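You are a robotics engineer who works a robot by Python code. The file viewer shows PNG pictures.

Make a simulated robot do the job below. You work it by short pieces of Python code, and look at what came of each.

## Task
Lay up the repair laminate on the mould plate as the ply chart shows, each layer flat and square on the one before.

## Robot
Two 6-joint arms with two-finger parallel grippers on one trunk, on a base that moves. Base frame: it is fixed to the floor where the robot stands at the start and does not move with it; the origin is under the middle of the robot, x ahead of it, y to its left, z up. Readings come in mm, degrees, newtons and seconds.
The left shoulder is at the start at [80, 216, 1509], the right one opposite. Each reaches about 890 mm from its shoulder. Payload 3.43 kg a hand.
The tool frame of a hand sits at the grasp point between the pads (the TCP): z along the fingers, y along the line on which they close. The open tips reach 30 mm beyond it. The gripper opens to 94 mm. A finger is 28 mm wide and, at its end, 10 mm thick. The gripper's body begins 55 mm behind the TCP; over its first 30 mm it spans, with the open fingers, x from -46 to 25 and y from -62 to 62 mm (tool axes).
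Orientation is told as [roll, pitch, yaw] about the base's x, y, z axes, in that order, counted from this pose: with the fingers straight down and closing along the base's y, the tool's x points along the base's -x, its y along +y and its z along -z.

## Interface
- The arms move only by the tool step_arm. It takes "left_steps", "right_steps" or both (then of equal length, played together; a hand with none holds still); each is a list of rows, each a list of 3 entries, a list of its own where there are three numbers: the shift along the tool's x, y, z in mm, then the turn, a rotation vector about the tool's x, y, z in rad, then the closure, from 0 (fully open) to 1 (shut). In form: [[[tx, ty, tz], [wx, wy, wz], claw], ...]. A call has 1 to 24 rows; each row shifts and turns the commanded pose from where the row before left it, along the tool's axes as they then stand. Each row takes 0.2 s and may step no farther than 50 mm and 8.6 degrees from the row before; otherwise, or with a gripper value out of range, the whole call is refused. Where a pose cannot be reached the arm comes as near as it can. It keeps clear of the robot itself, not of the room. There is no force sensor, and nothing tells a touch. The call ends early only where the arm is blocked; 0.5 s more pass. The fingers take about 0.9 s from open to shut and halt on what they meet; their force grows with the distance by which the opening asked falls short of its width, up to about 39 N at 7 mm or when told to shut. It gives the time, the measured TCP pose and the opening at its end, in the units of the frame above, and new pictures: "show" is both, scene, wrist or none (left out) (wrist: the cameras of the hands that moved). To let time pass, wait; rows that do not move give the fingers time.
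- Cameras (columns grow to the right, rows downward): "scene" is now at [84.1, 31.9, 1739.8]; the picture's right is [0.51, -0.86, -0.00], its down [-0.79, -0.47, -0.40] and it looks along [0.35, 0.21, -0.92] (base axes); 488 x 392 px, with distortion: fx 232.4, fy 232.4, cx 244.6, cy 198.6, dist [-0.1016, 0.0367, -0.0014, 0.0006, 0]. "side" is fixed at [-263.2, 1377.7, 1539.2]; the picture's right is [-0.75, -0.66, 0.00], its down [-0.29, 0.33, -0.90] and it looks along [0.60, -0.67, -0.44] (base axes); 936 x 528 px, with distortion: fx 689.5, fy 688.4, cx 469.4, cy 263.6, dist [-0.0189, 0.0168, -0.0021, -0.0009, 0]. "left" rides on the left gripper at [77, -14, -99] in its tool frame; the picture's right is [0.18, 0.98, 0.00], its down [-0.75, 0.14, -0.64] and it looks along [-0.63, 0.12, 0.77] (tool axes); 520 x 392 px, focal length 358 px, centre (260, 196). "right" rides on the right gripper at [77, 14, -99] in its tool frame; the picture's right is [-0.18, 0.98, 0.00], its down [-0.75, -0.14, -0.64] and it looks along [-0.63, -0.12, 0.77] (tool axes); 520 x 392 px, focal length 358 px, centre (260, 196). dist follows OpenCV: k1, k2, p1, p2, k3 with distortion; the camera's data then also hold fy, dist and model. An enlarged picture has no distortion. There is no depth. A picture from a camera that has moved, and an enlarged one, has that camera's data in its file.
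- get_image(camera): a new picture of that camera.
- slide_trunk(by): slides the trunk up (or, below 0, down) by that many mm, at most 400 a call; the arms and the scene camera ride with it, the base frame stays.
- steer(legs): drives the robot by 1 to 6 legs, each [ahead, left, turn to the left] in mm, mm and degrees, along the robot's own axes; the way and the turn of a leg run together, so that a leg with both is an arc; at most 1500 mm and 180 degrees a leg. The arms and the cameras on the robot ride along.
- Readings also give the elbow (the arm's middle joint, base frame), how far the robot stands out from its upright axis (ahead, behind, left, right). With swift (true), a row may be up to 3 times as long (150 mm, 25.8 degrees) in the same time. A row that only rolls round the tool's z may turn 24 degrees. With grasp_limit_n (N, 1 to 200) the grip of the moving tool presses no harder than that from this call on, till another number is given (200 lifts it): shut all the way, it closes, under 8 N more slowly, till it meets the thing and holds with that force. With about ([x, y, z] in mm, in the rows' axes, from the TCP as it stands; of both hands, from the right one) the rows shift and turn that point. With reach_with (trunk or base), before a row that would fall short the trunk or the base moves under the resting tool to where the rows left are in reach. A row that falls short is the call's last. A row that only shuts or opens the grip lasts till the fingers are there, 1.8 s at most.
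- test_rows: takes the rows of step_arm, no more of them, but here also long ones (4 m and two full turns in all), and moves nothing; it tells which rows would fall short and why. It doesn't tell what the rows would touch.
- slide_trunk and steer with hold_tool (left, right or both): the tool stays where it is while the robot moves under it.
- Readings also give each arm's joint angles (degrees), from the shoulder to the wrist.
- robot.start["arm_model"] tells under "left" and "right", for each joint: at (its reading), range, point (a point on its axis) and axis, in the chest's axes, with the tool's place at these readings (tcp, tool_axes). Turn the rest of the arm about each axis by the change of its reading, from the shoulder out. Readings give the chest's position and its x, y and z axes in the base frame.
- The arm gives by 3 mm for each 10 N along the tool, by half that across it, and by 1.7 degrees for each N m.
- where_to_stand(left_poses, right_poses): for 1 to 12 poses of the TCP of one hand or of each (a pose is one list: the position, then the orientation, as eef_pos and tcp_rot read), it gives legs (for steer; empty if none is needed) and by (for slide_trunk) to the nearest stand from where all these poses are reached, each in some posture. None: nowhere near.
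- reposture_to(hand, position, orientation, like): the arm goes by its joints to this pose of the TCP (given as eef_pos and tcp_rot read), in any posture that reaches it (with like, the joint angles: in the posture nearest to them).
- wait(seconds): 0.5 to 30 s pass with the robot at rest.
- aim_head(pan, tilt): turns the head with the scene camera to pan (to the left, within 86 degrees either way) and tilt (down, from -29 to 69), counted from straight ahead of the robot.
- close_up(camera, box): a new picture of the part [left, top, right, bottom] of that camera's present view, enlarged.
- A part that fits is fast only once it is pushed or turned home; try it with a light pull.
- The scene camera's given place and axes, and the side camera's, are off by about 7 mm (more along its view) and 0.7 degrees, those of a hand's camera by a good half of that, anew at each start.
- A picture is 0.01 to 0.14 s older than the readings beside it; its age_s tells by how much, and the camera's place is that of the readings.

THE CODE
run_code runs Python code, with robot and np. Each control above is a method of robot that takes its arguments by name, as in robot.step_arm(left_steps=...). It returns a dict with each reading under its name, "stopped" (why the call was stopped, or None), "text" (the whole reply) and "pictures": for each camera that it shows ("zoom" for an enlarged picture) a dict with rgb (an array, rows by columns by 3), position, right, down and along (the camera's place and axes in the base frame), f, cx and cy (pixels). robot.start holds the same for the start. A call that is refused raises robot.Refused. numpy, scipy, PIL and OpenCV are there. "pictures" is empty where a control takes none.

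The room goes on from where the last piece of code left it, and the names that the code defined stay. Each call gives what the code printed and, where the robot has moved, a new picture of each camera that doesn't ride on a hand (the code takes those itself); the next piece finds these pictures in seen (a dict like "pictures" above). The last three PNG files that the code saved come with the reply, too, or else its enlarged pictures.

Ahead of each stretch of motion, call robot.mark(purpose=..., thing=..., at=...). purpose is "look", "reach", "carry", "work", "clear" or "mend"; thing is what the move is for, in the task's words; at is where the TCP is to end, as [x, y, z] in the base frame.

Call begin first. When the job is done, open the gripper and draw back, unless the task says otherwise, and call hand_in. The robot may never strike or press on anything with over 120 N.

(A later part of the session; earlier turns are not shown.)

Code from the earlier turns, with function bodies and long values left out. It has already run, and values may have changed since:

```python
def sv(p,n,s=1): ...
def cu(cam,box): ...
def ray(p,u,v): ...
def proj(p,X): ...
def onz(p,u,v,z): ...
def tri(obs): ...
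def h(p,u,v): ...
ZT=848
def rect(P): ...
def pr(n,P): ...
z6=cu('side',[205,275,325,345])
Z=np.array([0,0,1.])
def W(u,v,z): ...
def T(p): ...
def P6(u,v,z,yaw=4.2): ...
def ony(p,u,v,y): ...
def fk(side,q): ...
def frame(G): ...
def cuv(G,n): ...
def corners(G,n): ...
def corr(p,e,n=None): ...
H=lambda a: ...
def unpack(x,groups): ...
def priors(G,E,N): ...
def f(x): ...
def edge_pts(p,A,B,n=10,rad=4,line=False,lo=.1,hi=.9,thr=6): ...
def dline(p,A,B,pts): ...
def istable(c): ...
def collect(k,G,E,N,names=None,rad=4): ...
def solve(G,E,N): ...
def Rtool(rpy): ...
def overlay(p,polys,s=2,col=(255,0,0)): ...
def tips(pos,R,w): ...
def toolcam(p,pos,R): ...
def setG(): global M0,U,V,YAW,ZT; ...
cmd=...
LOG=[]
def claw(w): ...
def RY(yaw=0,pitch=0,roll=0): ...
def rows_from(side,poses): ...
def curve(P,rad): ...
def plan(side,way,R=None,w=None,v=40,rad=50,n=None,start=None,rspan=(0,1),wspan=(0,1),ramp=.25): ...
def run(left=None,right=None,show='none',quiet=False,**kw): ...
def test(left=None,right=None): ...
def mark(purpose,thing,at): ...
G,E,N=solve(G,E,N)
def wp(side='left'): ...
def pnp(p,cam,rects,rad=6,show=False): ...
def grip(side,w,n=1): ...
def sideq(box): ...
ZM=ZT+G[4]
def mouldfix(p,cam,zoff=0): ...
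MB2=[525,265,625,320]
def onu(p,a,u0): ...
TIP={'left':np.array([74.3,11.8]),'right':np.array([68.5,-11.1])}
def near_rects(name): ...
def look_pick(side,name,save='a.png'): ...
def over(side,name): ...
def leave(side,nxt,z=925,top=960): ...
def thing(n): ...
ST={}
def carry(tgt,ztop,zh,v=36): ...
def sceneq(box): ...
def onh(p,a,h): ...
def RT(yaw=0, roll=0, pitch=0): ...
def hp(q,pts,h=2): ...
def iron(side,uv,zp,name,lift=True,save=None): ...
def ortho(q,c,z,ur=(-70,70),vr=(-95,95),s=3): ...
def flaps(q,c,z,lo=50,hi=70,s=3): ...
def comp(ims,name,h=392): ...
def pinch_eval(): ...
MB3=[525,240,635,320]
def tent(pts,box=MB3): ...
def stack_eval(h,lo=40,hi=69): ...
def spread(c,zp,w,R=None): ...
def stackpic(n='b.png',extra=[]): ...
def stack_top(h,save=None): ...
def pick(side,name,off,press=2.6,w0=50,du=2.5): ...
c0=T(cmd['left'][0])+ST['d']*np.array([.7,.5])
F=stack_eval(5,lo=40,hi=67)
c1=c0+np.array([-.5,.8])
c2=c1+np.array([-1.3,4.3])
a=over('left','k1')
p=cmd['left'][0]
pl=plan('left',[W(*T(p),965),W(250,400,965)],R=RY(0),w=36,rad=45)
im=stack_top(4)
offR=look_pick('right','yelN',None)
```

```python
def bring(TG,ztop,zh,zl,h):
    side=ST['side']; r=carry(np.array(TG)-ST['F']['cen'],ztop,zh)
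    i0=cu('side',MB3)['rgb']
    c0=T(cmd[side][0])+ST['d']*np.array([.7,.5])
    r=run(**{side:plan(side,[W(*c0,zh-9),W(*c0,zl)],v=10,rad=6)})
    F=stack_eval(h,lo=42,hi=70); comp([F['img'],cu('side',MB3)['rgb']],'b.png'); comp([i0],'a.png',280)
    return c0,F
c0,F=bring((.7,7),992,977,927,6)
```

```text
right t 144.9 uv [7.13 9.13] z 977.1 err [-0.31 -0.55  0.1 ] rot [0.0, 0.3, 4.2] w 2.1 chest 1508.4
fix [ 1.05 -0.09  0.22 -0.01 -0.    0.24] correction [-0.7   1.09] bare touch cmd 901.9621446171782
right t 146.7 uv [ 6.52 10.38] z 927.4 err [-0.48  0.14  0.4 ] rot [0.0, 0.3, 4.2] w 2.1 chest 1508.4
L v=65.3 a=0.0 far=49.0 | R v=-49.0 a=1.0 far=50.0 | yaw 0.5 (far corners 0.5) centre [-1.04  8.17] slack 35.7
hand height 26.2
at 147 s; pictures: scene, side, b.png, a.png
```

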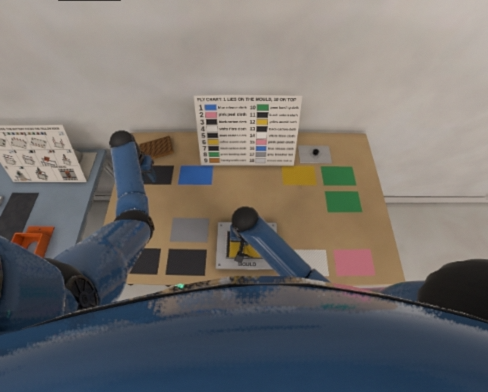

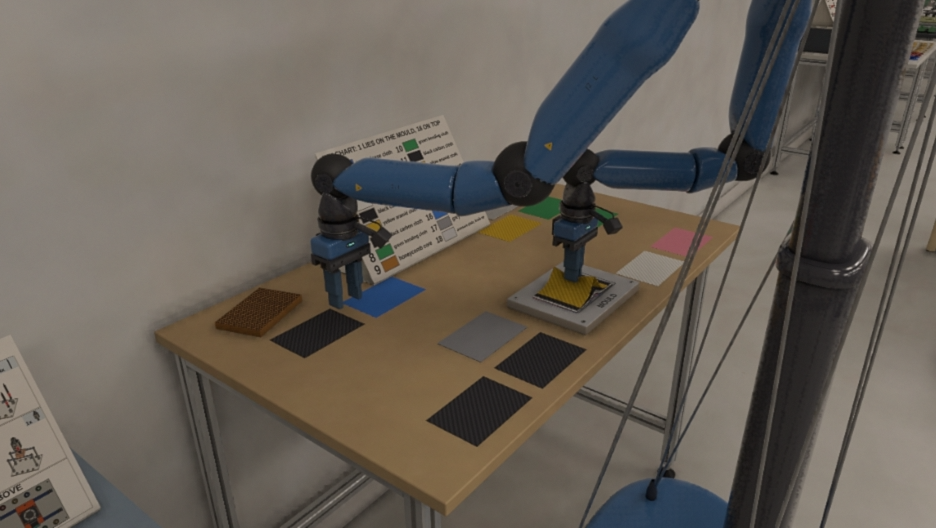

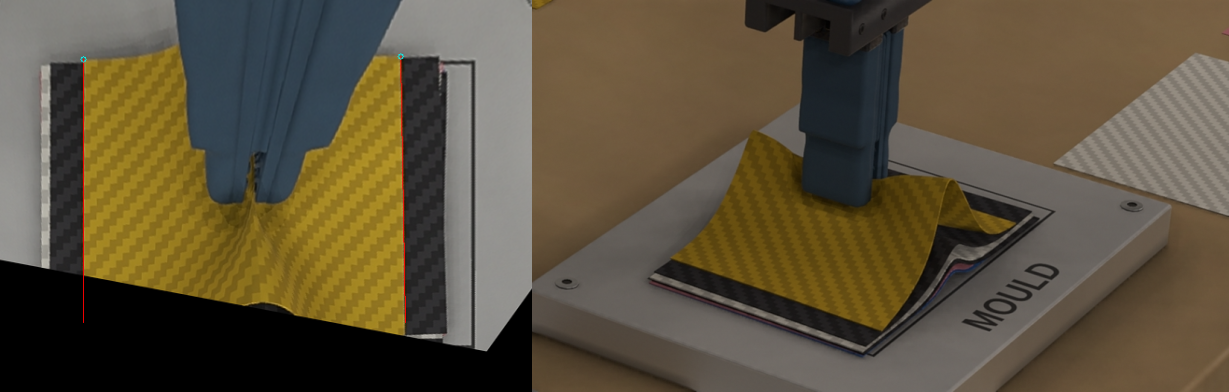

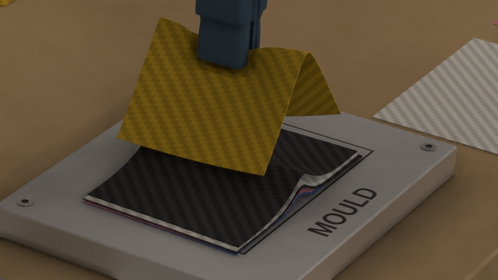

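```python
c1=c0+np.array([.5,-1])
r=spread(c1,902.0,34)
a=over('right','greenN')
mark('clear','yellow aramid cloth',W(*a,1035))
pl=plan('right',[W(*c1,975),W(*a,1035)],R=RY(0),w=36,rad=45)
r=run(right=pl)
comp([cu('side',MB2)['rgb'],stack_top(5)],'a.png')
```

```text
right t 147.8 uv [6.98 9.85] z 904.1 err [-0.55  0.6   2.1 ] rot [0.0, 0.2, 4.2] w 2.1 chest 1508.6
right t 148.6 uv [ 6.43 10.59] z 904.4 err [-1.15  1.3   2.4 ] rot [0.0, -0.1, 4.3] w 33.3 chest 1508.8
right t 152.9 uv [ 193.99 -408.71] z 1036.5 err [-0.25 -2.    1.5 ] rot [0.1, -0.1, 4.3] w 35.5 chest 1509.3
at 153 s; pictures: scene, side, b.png, a.png
```

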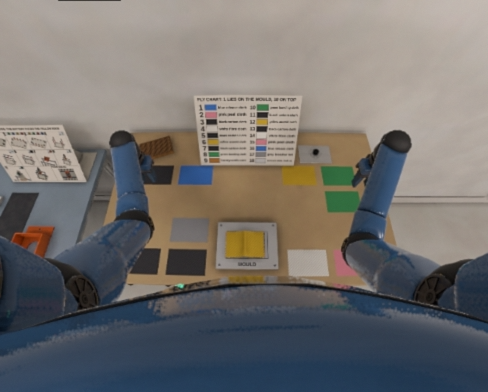

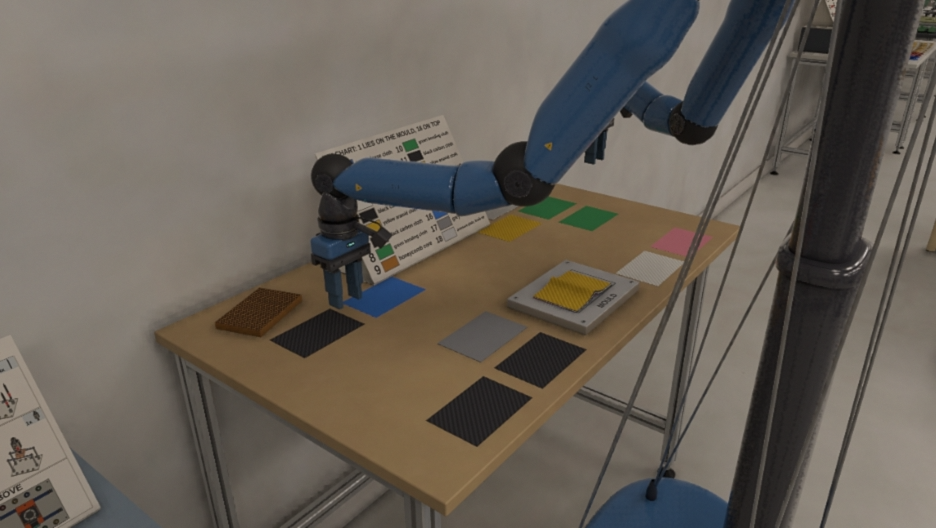

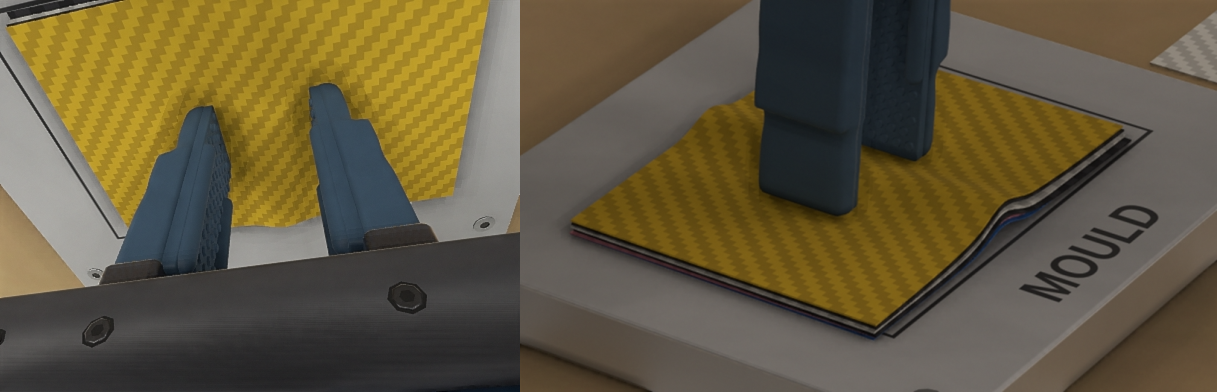

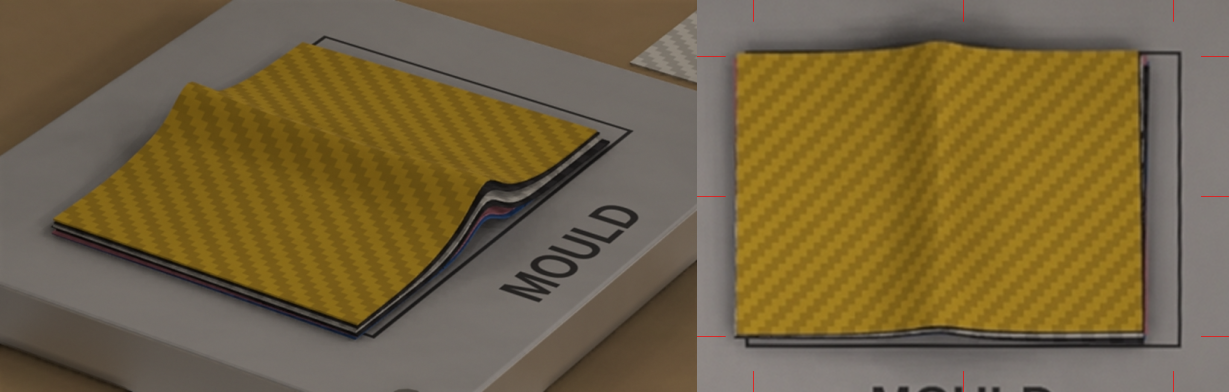

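```python
def slide(by,hold=None):
    z0=LOG[-1][0]['chest position'][2]
    kw={'hold_tool':hold} if hold else {}
    r=robot.slide_trunk(by=float(by),**kw)
    for k in cmd:
        if hold not in(k,'both'): cmd[k][0]=cmd[k][0]+Z*by
        print(k,'err',np.array(r[k+'_eef_pos'])-cmd[k][0],r[k+'_tcp_rot'])
    print('chest',z0,'->',r['chest position'],r['stopped']); LOG.append((r,{k:list(v) for k,v in cmd.items()})); return r
a=over('left','k1')
mark('reach','black carbon cloth',W(*a,879))
r=slide(-100,'left')
pl=plan('left',[W(*a,950),W(*a,920)],rad=25,v=30)
print(test(left=pl+plan('left',[W(a[0]+3,a[1],877)],start=pl[-1])))
r=run(left=pl)
offL=look_pick('left','k1',None)
```

```text
left err [ 0.44 -1.45  1.7 ] [0.0, -0.1, 4.1]
right err [-0.85 -1.2   1.  ] [0.1, -0.1, 4.3]
chest 1509.3 -> [90.0, 278.8, 1409.3] None
every row is in reach
left t 156.6 uv [323.15 410.28] z 919.8 err [ 0.21 -2.64 -0.2 ] rot [0.0, -0.1, 4.1] w 35.3 chest 1409.4
pnp [-1.06  1.03  1.26 -0.01  0.05 -0.08] tips-cloth [ 0.96 -0.57] height 39.0 tip-cmd, touch cmd z [ -3.14  -3.37 880.99]
at 157 s; pictures: scene, side
```

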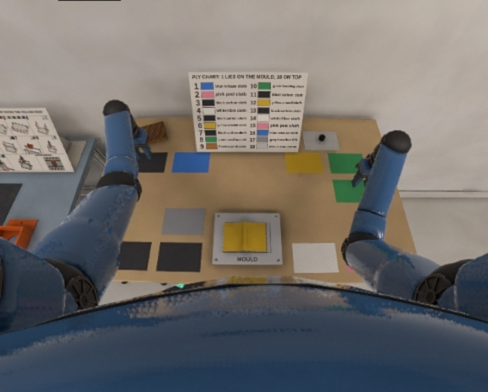

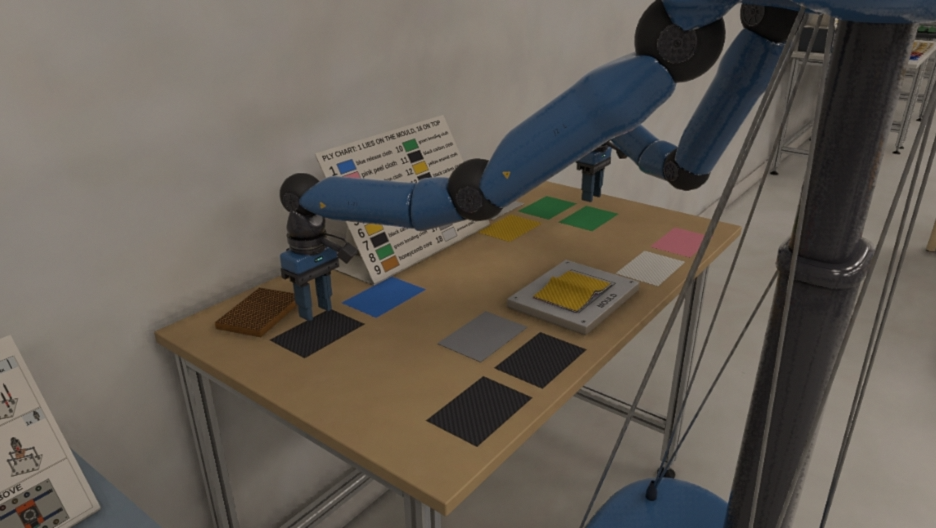

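```python
qcore,_=pnp(wp('left'),'left',near_rects('k1'),rad=6); sv(qcore,'b.png',1.5)
r=pick('left','k1',offL,w0=36)
```

```text
left t 158.1 uv [324.53 412.79] z 881.5 err [-0.08 -0.72  3.41] rot [0.0, -0.2, 4.1] w 35.3 chest 1409.1
tips on cloth [2.82 0.1 ] h -0.46098978455623296
left t 159.8 uv [324.77 413.27] z 881.6 err [ 0.12 -0.22  3.51] rot [0.2, -0.2, 4.1] w 2.3 chest 1409.0
L v=62.7 a=-0.5 far=50.0 | R v=-62.7 a=0.0 far=50.0 | yaw -0.2 (far corners 0.0) centre [-0.27  0.  ] slack 24.7
at 160 s; pictures: scene, side, b.png, a.png
```

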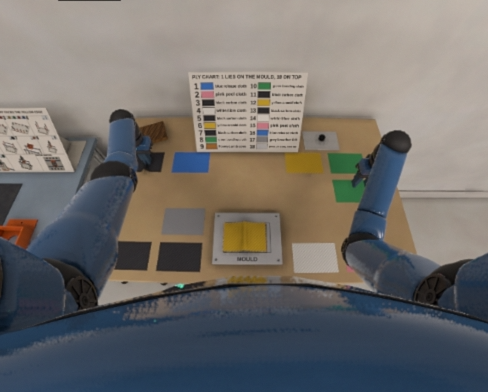

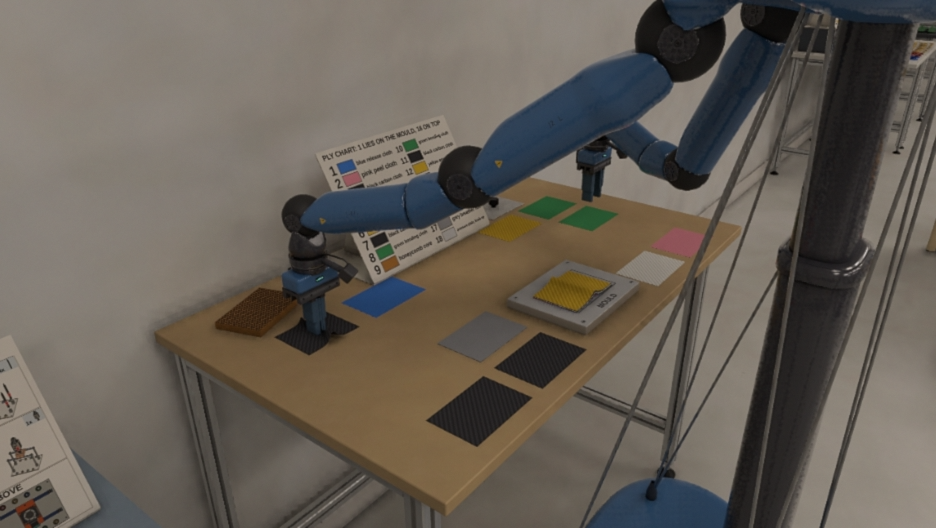

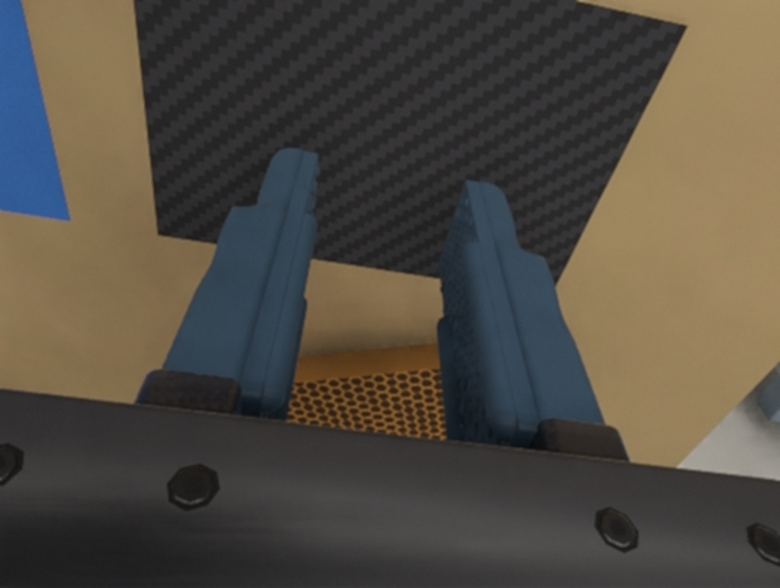

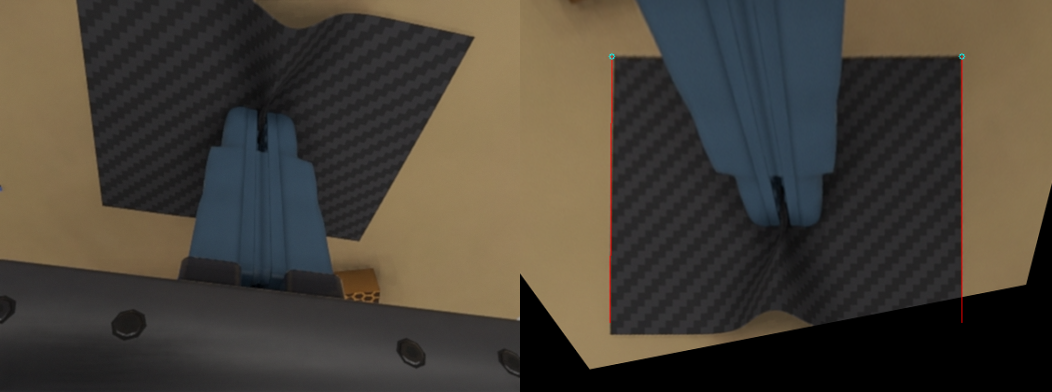

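```python
mark('carry','black carbon cloth',W(7,10,903))
r=slide(100)
def carry(tgt,ztop,zh,v=36):
    side=ST['side']; o=ST['o']+np.array(tgt); p=cmd[side][0]
    mark('carry',thing(ST['name']),W(*o,zh-73))
    way=([W(*T(p),ztop)] if p[2]<ztop-45 else [W(*(.6*T(p)+.4*o),ztop)])+[W(*o,ztop),W(*o,zh)]
    r=run(**{side:plan(side,way,v=v,rad=50)})
    q,n=mouldfix(wp(side),side); tip=T(q['position'])+TIP[side]; hgt=q['position'][2]-ZM-123.4
    ST.update(d=np.array(tgt)+ST['tip']-tip,z0=zh-hgt,qh=q)
    print('fix',n,'correction',ST['d'],'bare touch cmd',ST['z0'])
    return r
c0,F=bring((.7,8),995,980,928,7)
```

```text
left err [-0.08 -2.32  0.11] [0.1, -0.1, 4.2]
right err [-1.35 -3.    0.5 ] [0.1, -0.1, 4.3]
chest 1409.0 -> [90.7, 280.3, 1508.7] None
left t 166.2 uv [5.18 8.47] z 979.5 err [-1.22 -2.99 -0.5 ] rot [0.1, -0.2, 4.2] w 2.3 chest 1508.7
fix [-0.87  0.48 -0.27  0.01  0.02  0.01] correction [2.   0.48] bare touch cmd 901.833471572899
left t 168.0 uv [ 6.4  10.19] z 928.6 err [-1.5  -1.53  0.6 ] rot [0.1, -0.2, 4.2] w 2.3 chest 1508.7
L v=64.3 a=-2.0 far=50.3 | R v=-48.0 a=1.0 far=50.0 | yaw -0.5 (far corners -0.2) centre [-1.46  8.17] slack 37.7
hand height 26.1
at 168 s; pictures: scene, side, b.png, a.png
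```

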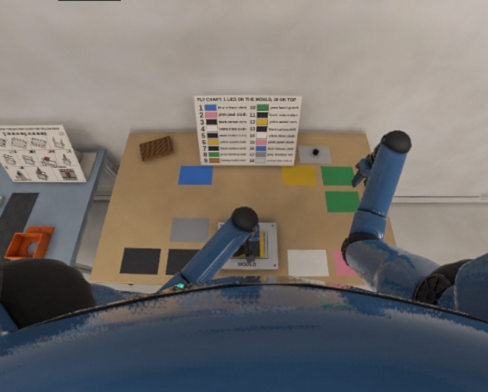

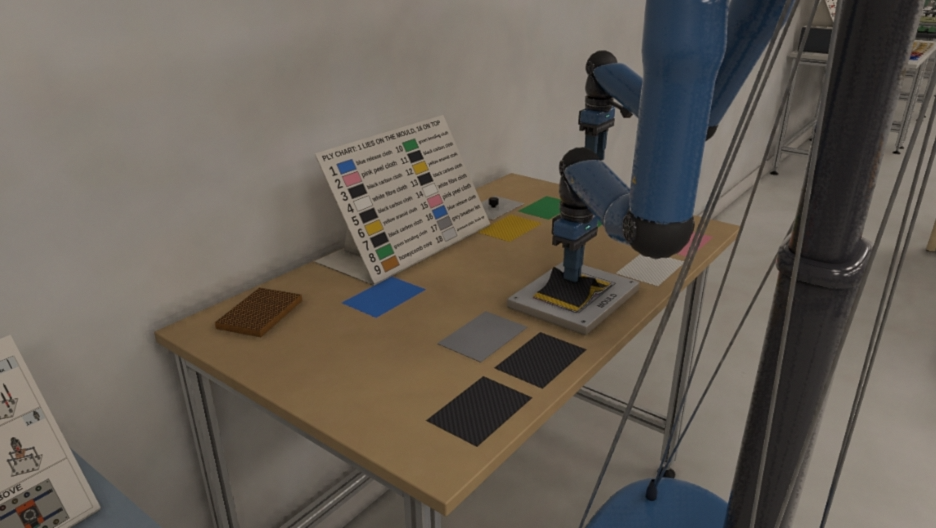

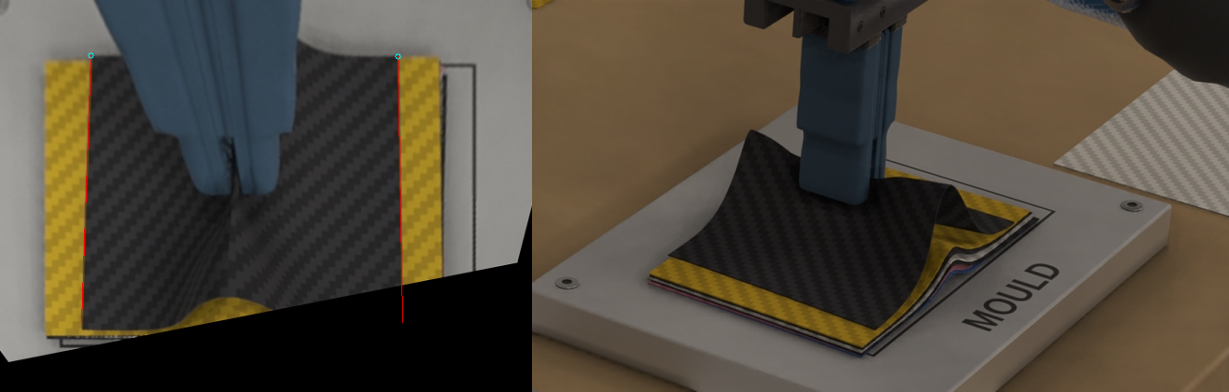

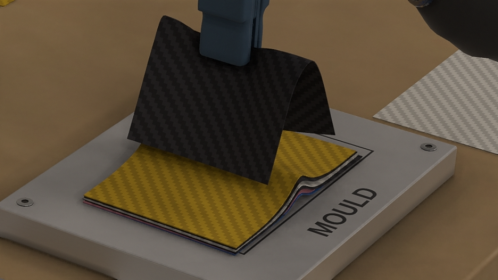

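```python
c1=c0+np.array([-1,0])
r=spread(c1,902.5,29.5)
q6=corr(z6,E['side'],N['side'])
B=[T(onz(q6,*a,ZT)) for a in [(100,403),(437,467),(746,193)]]; print('bottom',B,np.linalg.norm(B[0]-B[1]),np.linalg.norm(B[2]-B[1]))
for hh in(14,15,16): print(hh,T(onz(q6,431,417,ZT+hh)))
Tp=np.array([T(onz(q6,*a,ZT+15)) for a in [(92,354),(426,94),(740,145),(431,417)]]); print(Tp,rect(Tp))
```

```text
left t 169.2 uv [ 6.28 11.3 ] z 904.3 err [-0.7  -0.36  1.8 ] rot [0.1, -0.2, 4.2] w 2.3 chest 1509.1
left t 170.0 uv [ 6.32 11.9 ] z 905.6 err [-0.7   0.24  3.1 ] rot [0.0, -0.3, 4.1] w 28.5 chest 1509.0
bottom [array([483.15, 520.6 ]), array([389.01, 487.54]), array([438.55, 347.17])] 99.78175131708214 148.85354141856058
14 [389.49 486.69]
15 [388.02 487.64]
16 [386.56 488.58]
[[482.11 520.83]
 [531.9  380.63]
 [438.54 347.19]
 [388.02 487.64]] (array([460.14, 434.07]), np.float64(149.0167632570925), np.float64(99.47114265051523), np.float64(19.667147022343286), np.float64(19.567227315274117))
at 170 s; pictures: scene, side, b.png
```

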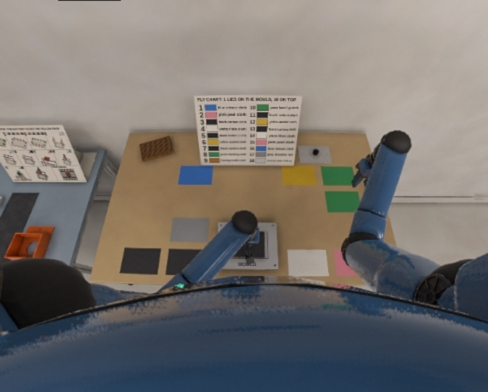

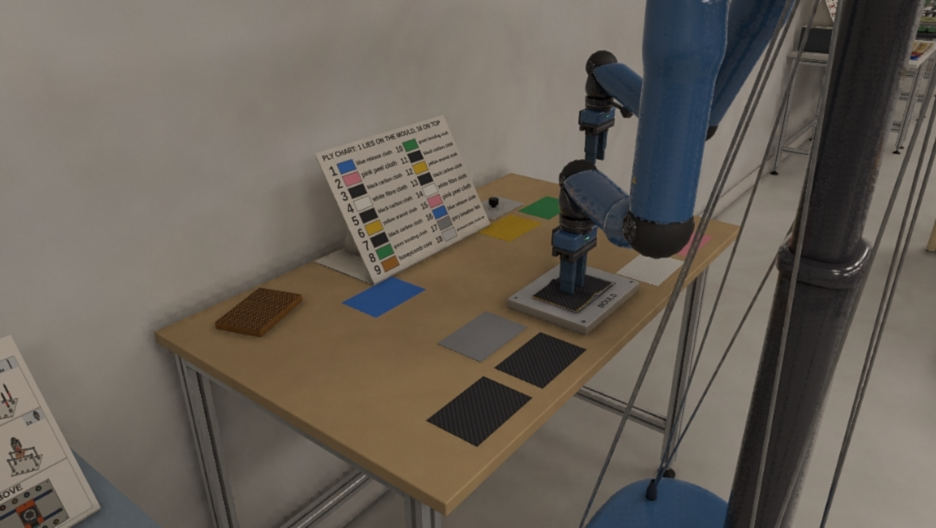

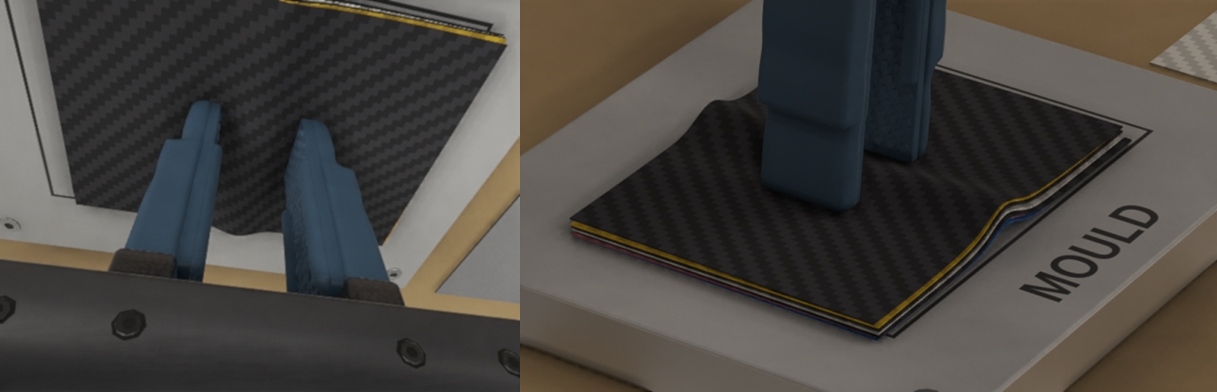

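```python
c2=c1+np.array([0,-7.5])
mark('work','laminate stack',W(*c2,902.5))
r=run(left=plan('left',[W(*c2,902.5)],n=3))
mark('clear','black carbon cloth',W(300,385,1060))
pl=plan('left',[W(*c2,975),W(300,385,1060)],R=RT(19.6,0,-35),w=70,rad=45,rspan=(.15,1))
a=over('right','greenN'); pr_=plan('right',[W(*a,922)],n=len(pl))
print(test(left=pl,right=pr_))
r=run(left=pl,right=pr_)
comp([cu('side',MB2)['rgb'],stack_top(6)],'b.png')
offR=look_pick('right','greenN',None)
r=pick('right','greenN',offR,w0=36)
```

```text
left t 171.1 uv [5.99 3.  ] z 905.3 err [-0.93 -1.18  2.8 ] rot [0.1, -0.3, 4.1] w 28.4 chest 1509.0
every row is in reach
left t 176.0 uv [298.95 384.43] z 1061.0 err [-1.   -0.64  1.  ] rot [-0.1, -34.9, 23.7] w 69.2 chest 1508.9
right t 176.0 uv [ 194.2  -407.12] z 923.0 err [-0.15 -0.4   1.  ] rot [0.1, -0.1, 4.3] w 35.5 chest 1508.9
pnp [ 0.96 -0.56  1.93  0.07  0.06  0.01] tips-cloth [-0.99 -0.39] height 41.4 tip-cmd, touch cmd z [ -4.39  -3.79 880.61]
right t 177.6 uv [ 196.71 -407.2 ] z 881.7 err [-1.11 -0.95  3.99] rot [0.0, -0.1, 4.4] w 35.2 chest 1508.9
tips on cloth [1.81 0.16] h -0.6371641453628456
right t 179.1 uv [ 197.21 -407.14] z 881.8 err [-0.61 -0.85  4.09] rot [-0.1, -0.2, 4.3] w 1.6 chest 1508.8
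L v=63.3 a=-0.5 far=50.0 | R v=-61.7 a=0.0 far=50.3 | yaw -0.2 (far corners 0.2) centre [-0.1   0.83] slack 25.0
at 179 s; pictures: scene, side, b.png, a.png
```

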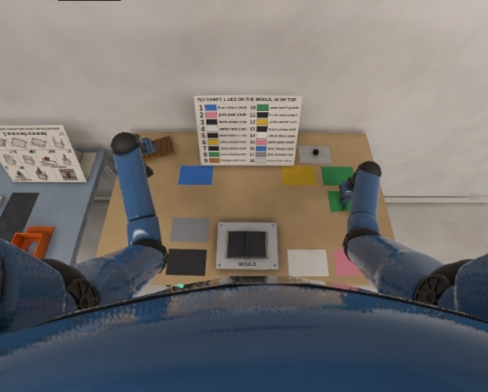

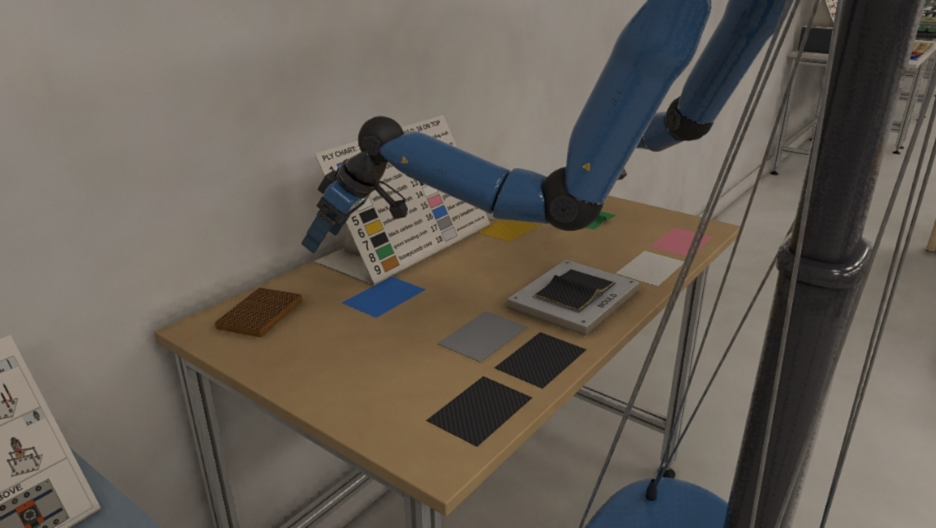

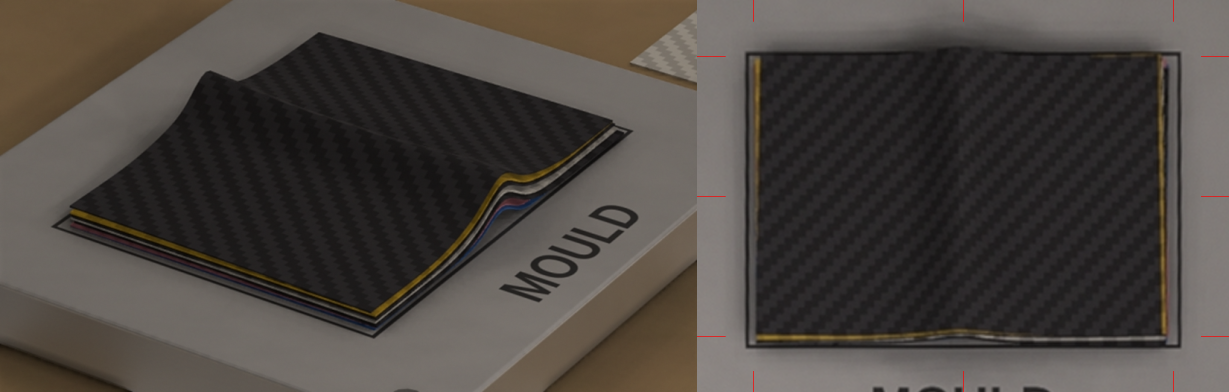

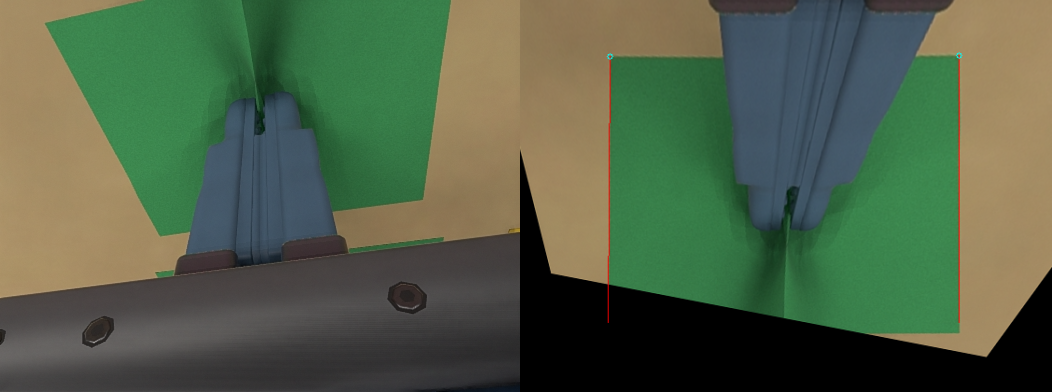

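```python
c0,F=bring((0,.8),997,982,930,9)
```

```text
right t 183.6 uv [5.16 2.66] z 984.9 err [-1.75 -1.23  2.9 ] rot [-0.1, -0.1, 4.3] w 1.9 chest 1508.4
fix [ 0.05 -1.17 -0.37 -0.02  0.05  0.03] correction [ 0.5 -1.5] bare touch cmd 899.7170279372965
right t 185.5 uv [5.8  1.71] z 931.3 err [-1.46 -1.41  1.3 ] rot [-0.1, -0.1, 4.3] w 1.9 chest 1508.4
L v=55.7 a=0.5 far=47.0 | R v=-68.3 a=1.0 far=45.0 | yaw 0.8 (far corners -0.9) centre [-4.27 -6.33] slack 26.0
hand height 30.7
at 185 s; pictures: scene, side, b.png, a.png
```

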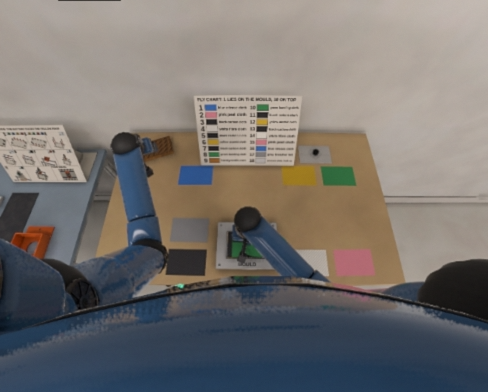

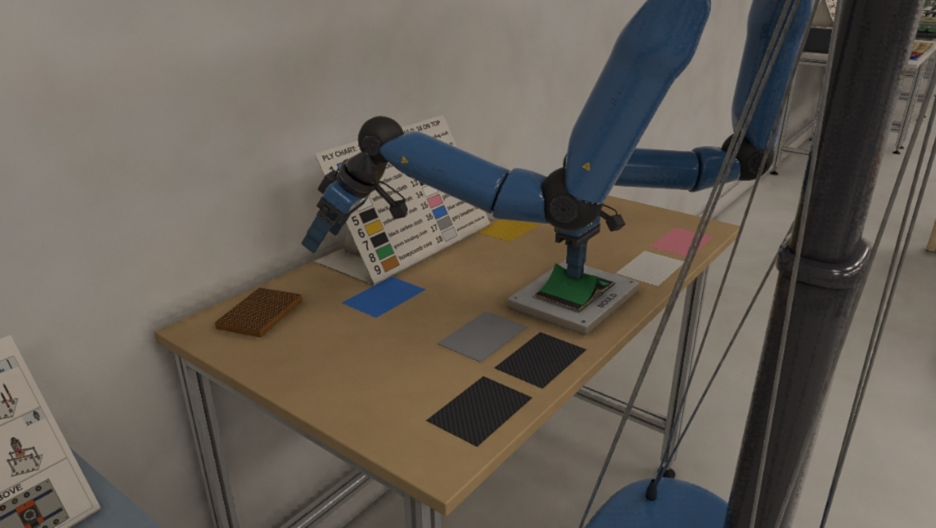

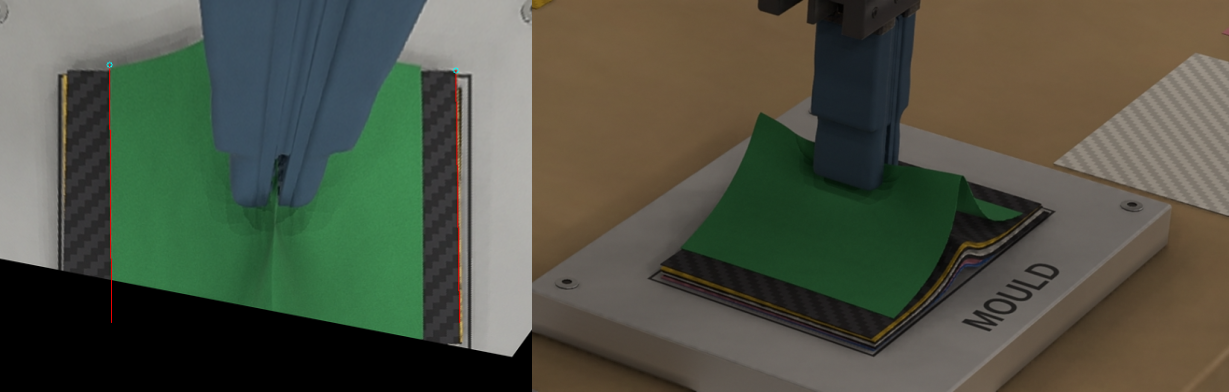

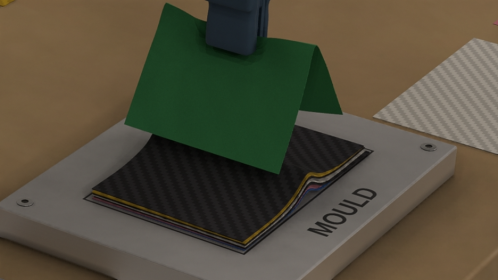

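```python
c1=c0+np.array([-1,1.5])
r=spread(c1,902.2,29.5)
mark('clear','green bonding cloth',W(150,-20,1060))
pl=plan('right',[W(*c1,985),W(165,-40,1055)],R=RY(0),w=0,rad=45,wspan=(.3,1))
print(test(right=pl))
r=run(right=pl)
comp([cu('side',MB2)['rgb'],stack_top(6)],'a.png')
```

```text
right t 186.8 uv [5.63 3.53] z 906.1 err [-0.65 -1.03  3.9 ] rot [-0.1, -0.1, 4.3] w 1.8 chest 1508.5
right t 187.8 uv [5.93 5.01] z 905.5 err [-0.45  0.47  3.3 ] rot [0.0, -0.2, 4.3] w 29.2 chest 1508.3
every row is in reach
right t 190.1 uv [163.97 -40.94] z 1057.1 err [-0.96 -1.02  2.1 ] rot [0.1, -0.2, 4.1] w 0.1 chest 1508.3
at 190 s; pictures: scene, side, b.png, a.png
```

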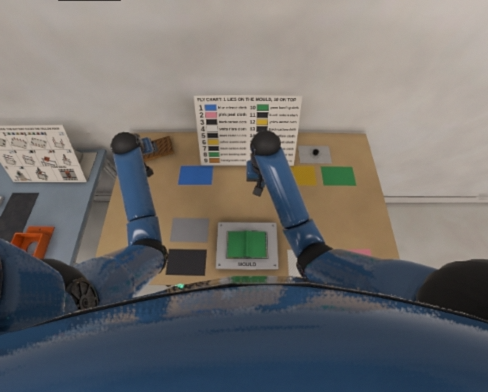

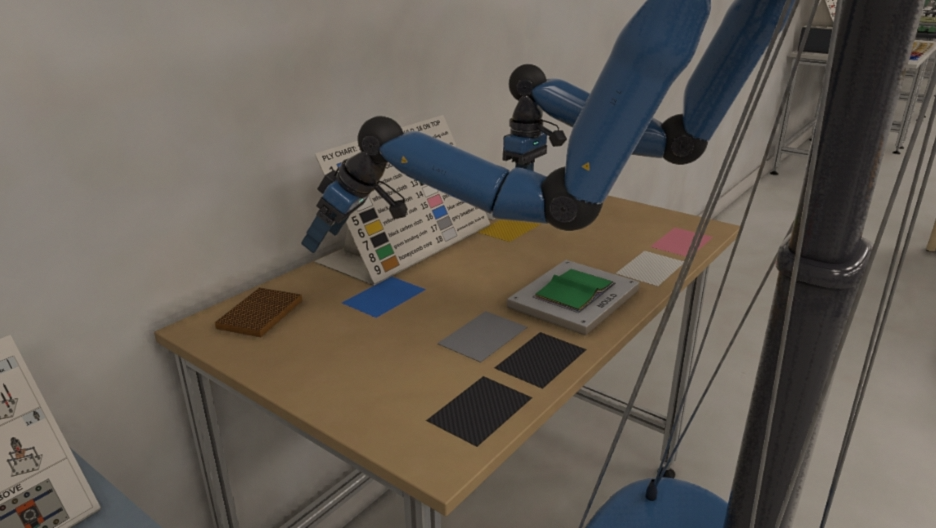

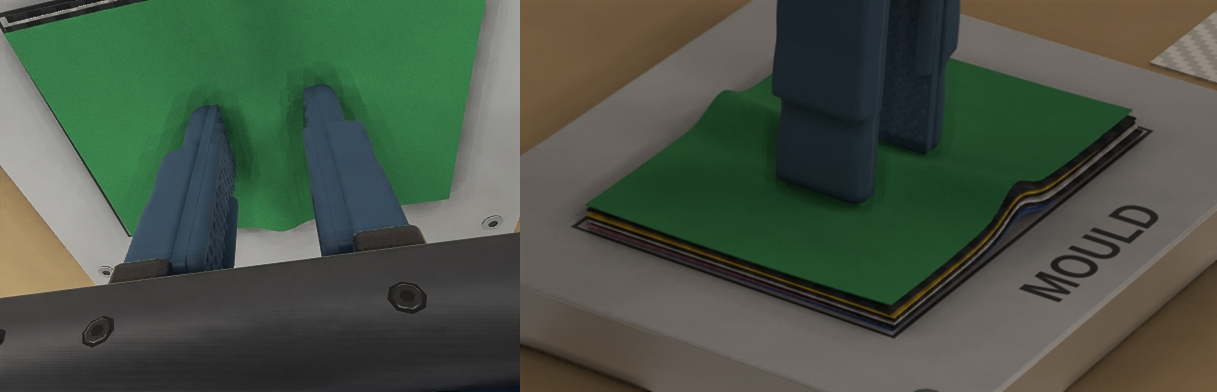

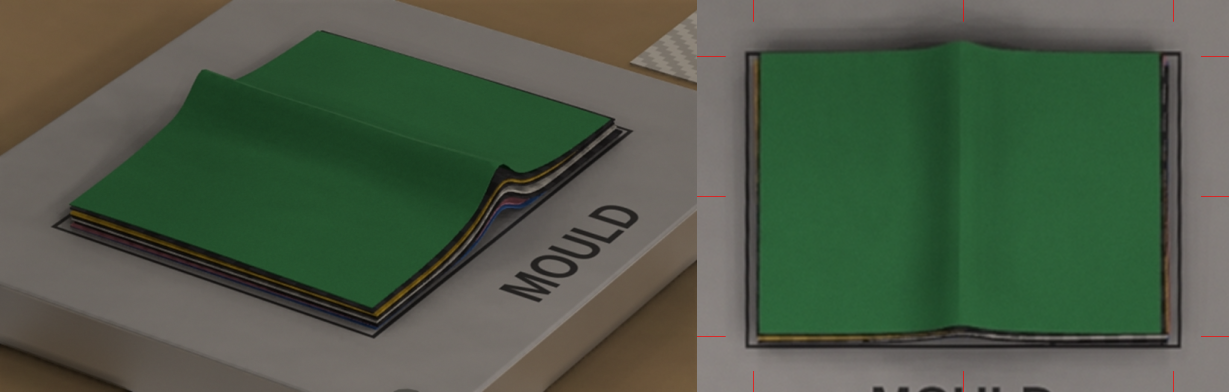

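```python
CC=np.array([460.1,434.1]); CY=19.6
e1=np.array([np.cos(np.radians(CY)),np.sin(np.radians(CY))])
cp=CC-18*e1+np.array([0,2.5])
mark('reach','honeycomb core',W(*cp,898))
r=slide(-125)
pl=plan('left',[W(*(cp-8*e1),928),W(*cp,912)],v=30,rad=20)
print(test(left=pl+plan('left',[W(*cp,896)],start=pl[-1])))
r=run(left=pl)
CB=[200,255,340,345]
comp([wp('left')['rgb'],cu('side',CB)['rgb']],'a.png')
```

```text
left err [ 0.5  -0.54  2.4 ] [-0.1, -34.9, 23.7]
right err [-1.76 -0.92  2.6 ] [0.1, -0.3, 4.1]
chest 1508.3 -> [89.8, 279.3, 1382.8] None
every row is in reach
left t 194.0 uv [442.03 429.57] z 915.5 err [-1.04 -1.06  3.5 ] rot [-0.1, -34.9, 23.7] w 69.2 chest 1382.7
at 194 s; pictures: scene, side, a.png
```

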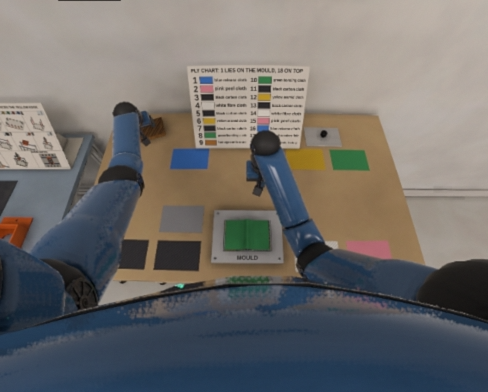

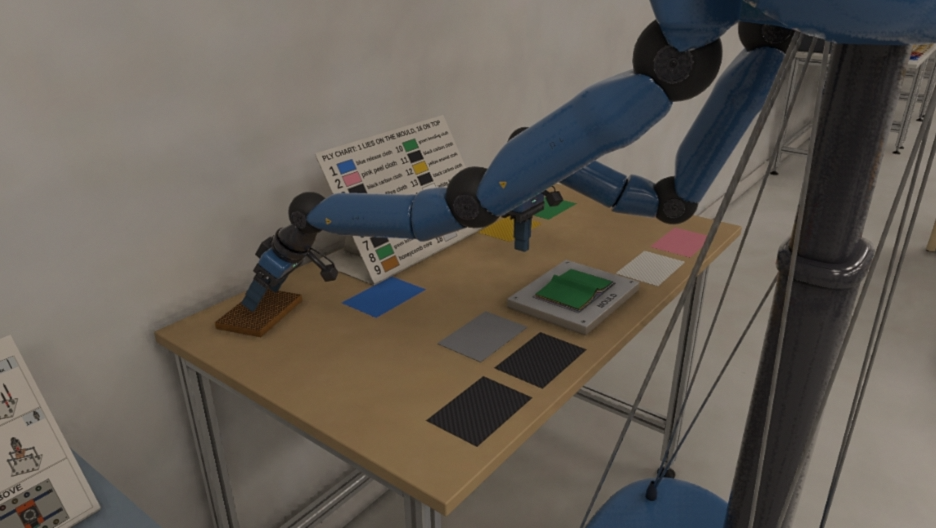

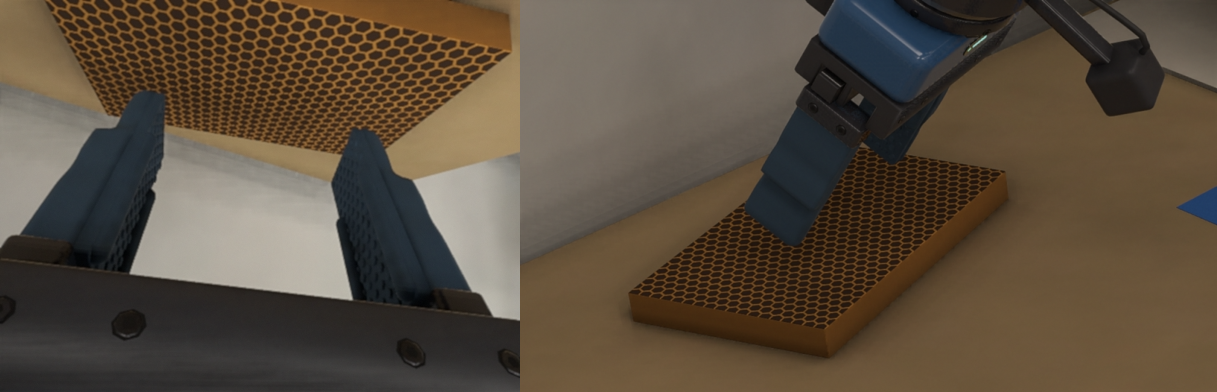

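```python
r=run(left=plan('left',[W(*cp,895)],v=8))
mark('work','honeycomb core',W(173,222,895))
r=run(left=plan('left',[W(330-18,430+2.5,895.5)],R=RT(5,0,-35),v=22))
comp([wp('left')['rgb'],cu('side',[230,275,400,385])['rgb']],'a.png')
```

```text
left t 194.8 uv [443.14 431.2 ] z 897.4 err [-0.04  0.64  2.4 ] rot [-0.1, -34.9, 23.7] w 69.2 chest 1382.7
left t 196.8 uv [313.19 432.24] z 896.7 err [ 1.2  -0.17  1.2 ] rot [0.0, -35.3, 8.8] w 69.2 chest 1382.7
at 197 s; pictures: scene, side, a.png
```

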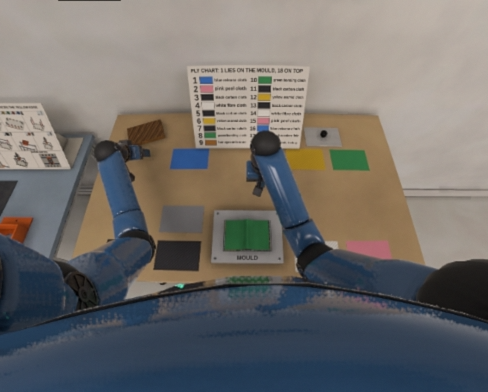

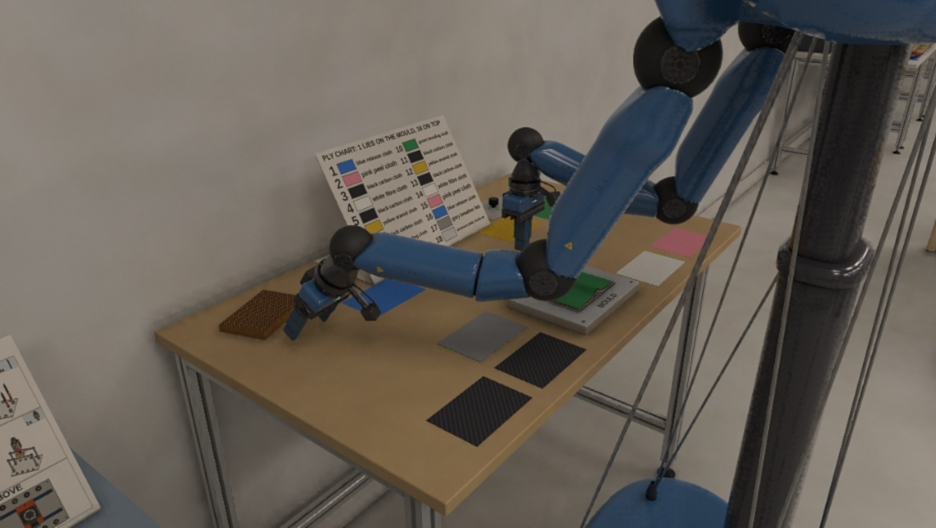

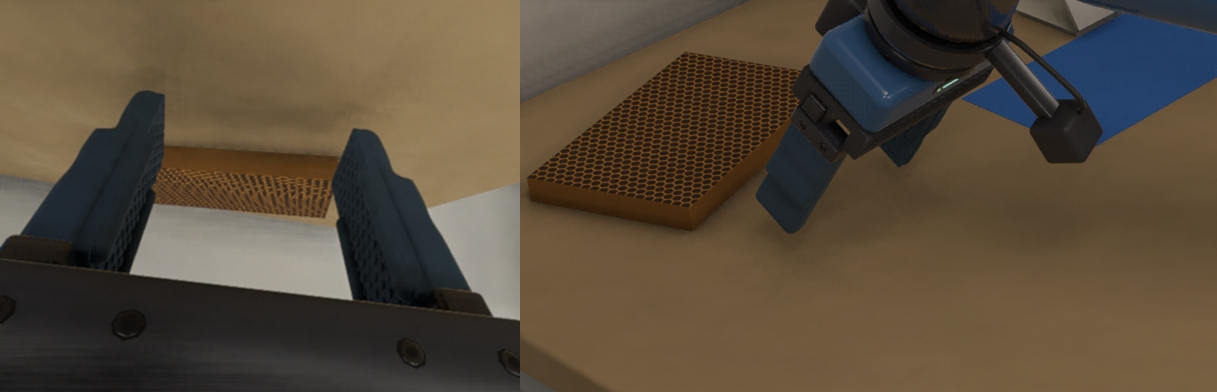

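```python
qs=sideq([230,275,400,385]); k=qs['rgb'].shape[0]/392; S=lambda a:((a[0]-520)*k,a[1]*k)
qh=corr(wp('left'),E['left'])
X,e=tri([(qs,*S((902,166))),(qh,160,93)]); print('inner finger corner',T(X),X[2]-ZT,e)
X,e=tri([(qs,*S((793,233))),(qh,368,130)]); print('outer finger corner',T(X),X[2]-ZT,e)
Tp=np.array([T(onz(qs,*S(a),ZT+15)) for a in [(528,181),(687,52),(691,206)]]); print(Tp)
CC=(Tp[1]+Tp[2])/2; d1=Tp[0]-Tp[2]; d2=Tp[0]-Tp[1]; print(CC,np.degrees(np.arctan2(d1[1],d1[0])),np.degrees(np.arctan2(-d2[0],d2[1])))
```

```text
inner finger corner [315.52 394.74] 14.987750422576141 [1.45 1.45]
outer finger corner [309.82 472.86] 14.400013987391276 [1.31 1.31]
[[464.12 524.04]
 [517.18 381.04]
 [374.39 487.37]]
[445.79 434.21] 22.227670618414358 20.357713652463605
at 197 s; pictures: 354_zoom.png
```

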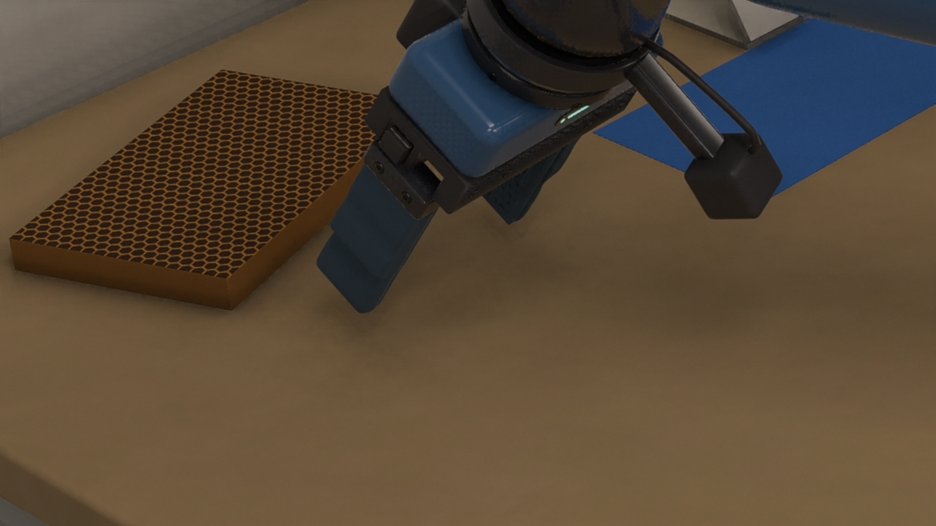

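```python
CY=21; e1=np.array([np.cos(np.radians(CY)),np.sin(np.radians(CY))]); cp=CC-14*e1+np.array([0,1.])
mark('mend','honeycomb core',W(*cp,891.5))
p=cmd['left'][0]
pl=plan('left',[W(345,431,917),W(*cp,915),W(*cp,903)],R=RT(CY,0,-35),v=26,rad=25,rspan=(0,.8))
r=run(left=pl)
r=run(left=plan('left',[W(*cp,891.3)],v=6))
comp([wp('left')['rgb'],cu('side',CB)['rgb']],'a.png',300)
```

```text
left t 198.5 uv [432.91 428.32] z 903.1 err [ 0.33 -1.85  0.1 ] rot [-0.2, -34.8, 24.9] w 69.2 chest 1382.7
left t 199.4 uv [433.02 429.82] z 897.2 err [ 0.33 -0.35  5.9 ] rot [0.0, -35.3, 25.2] w 69.2 chest 1383.0
at 199 s; pictures: scene, side, a.png
```

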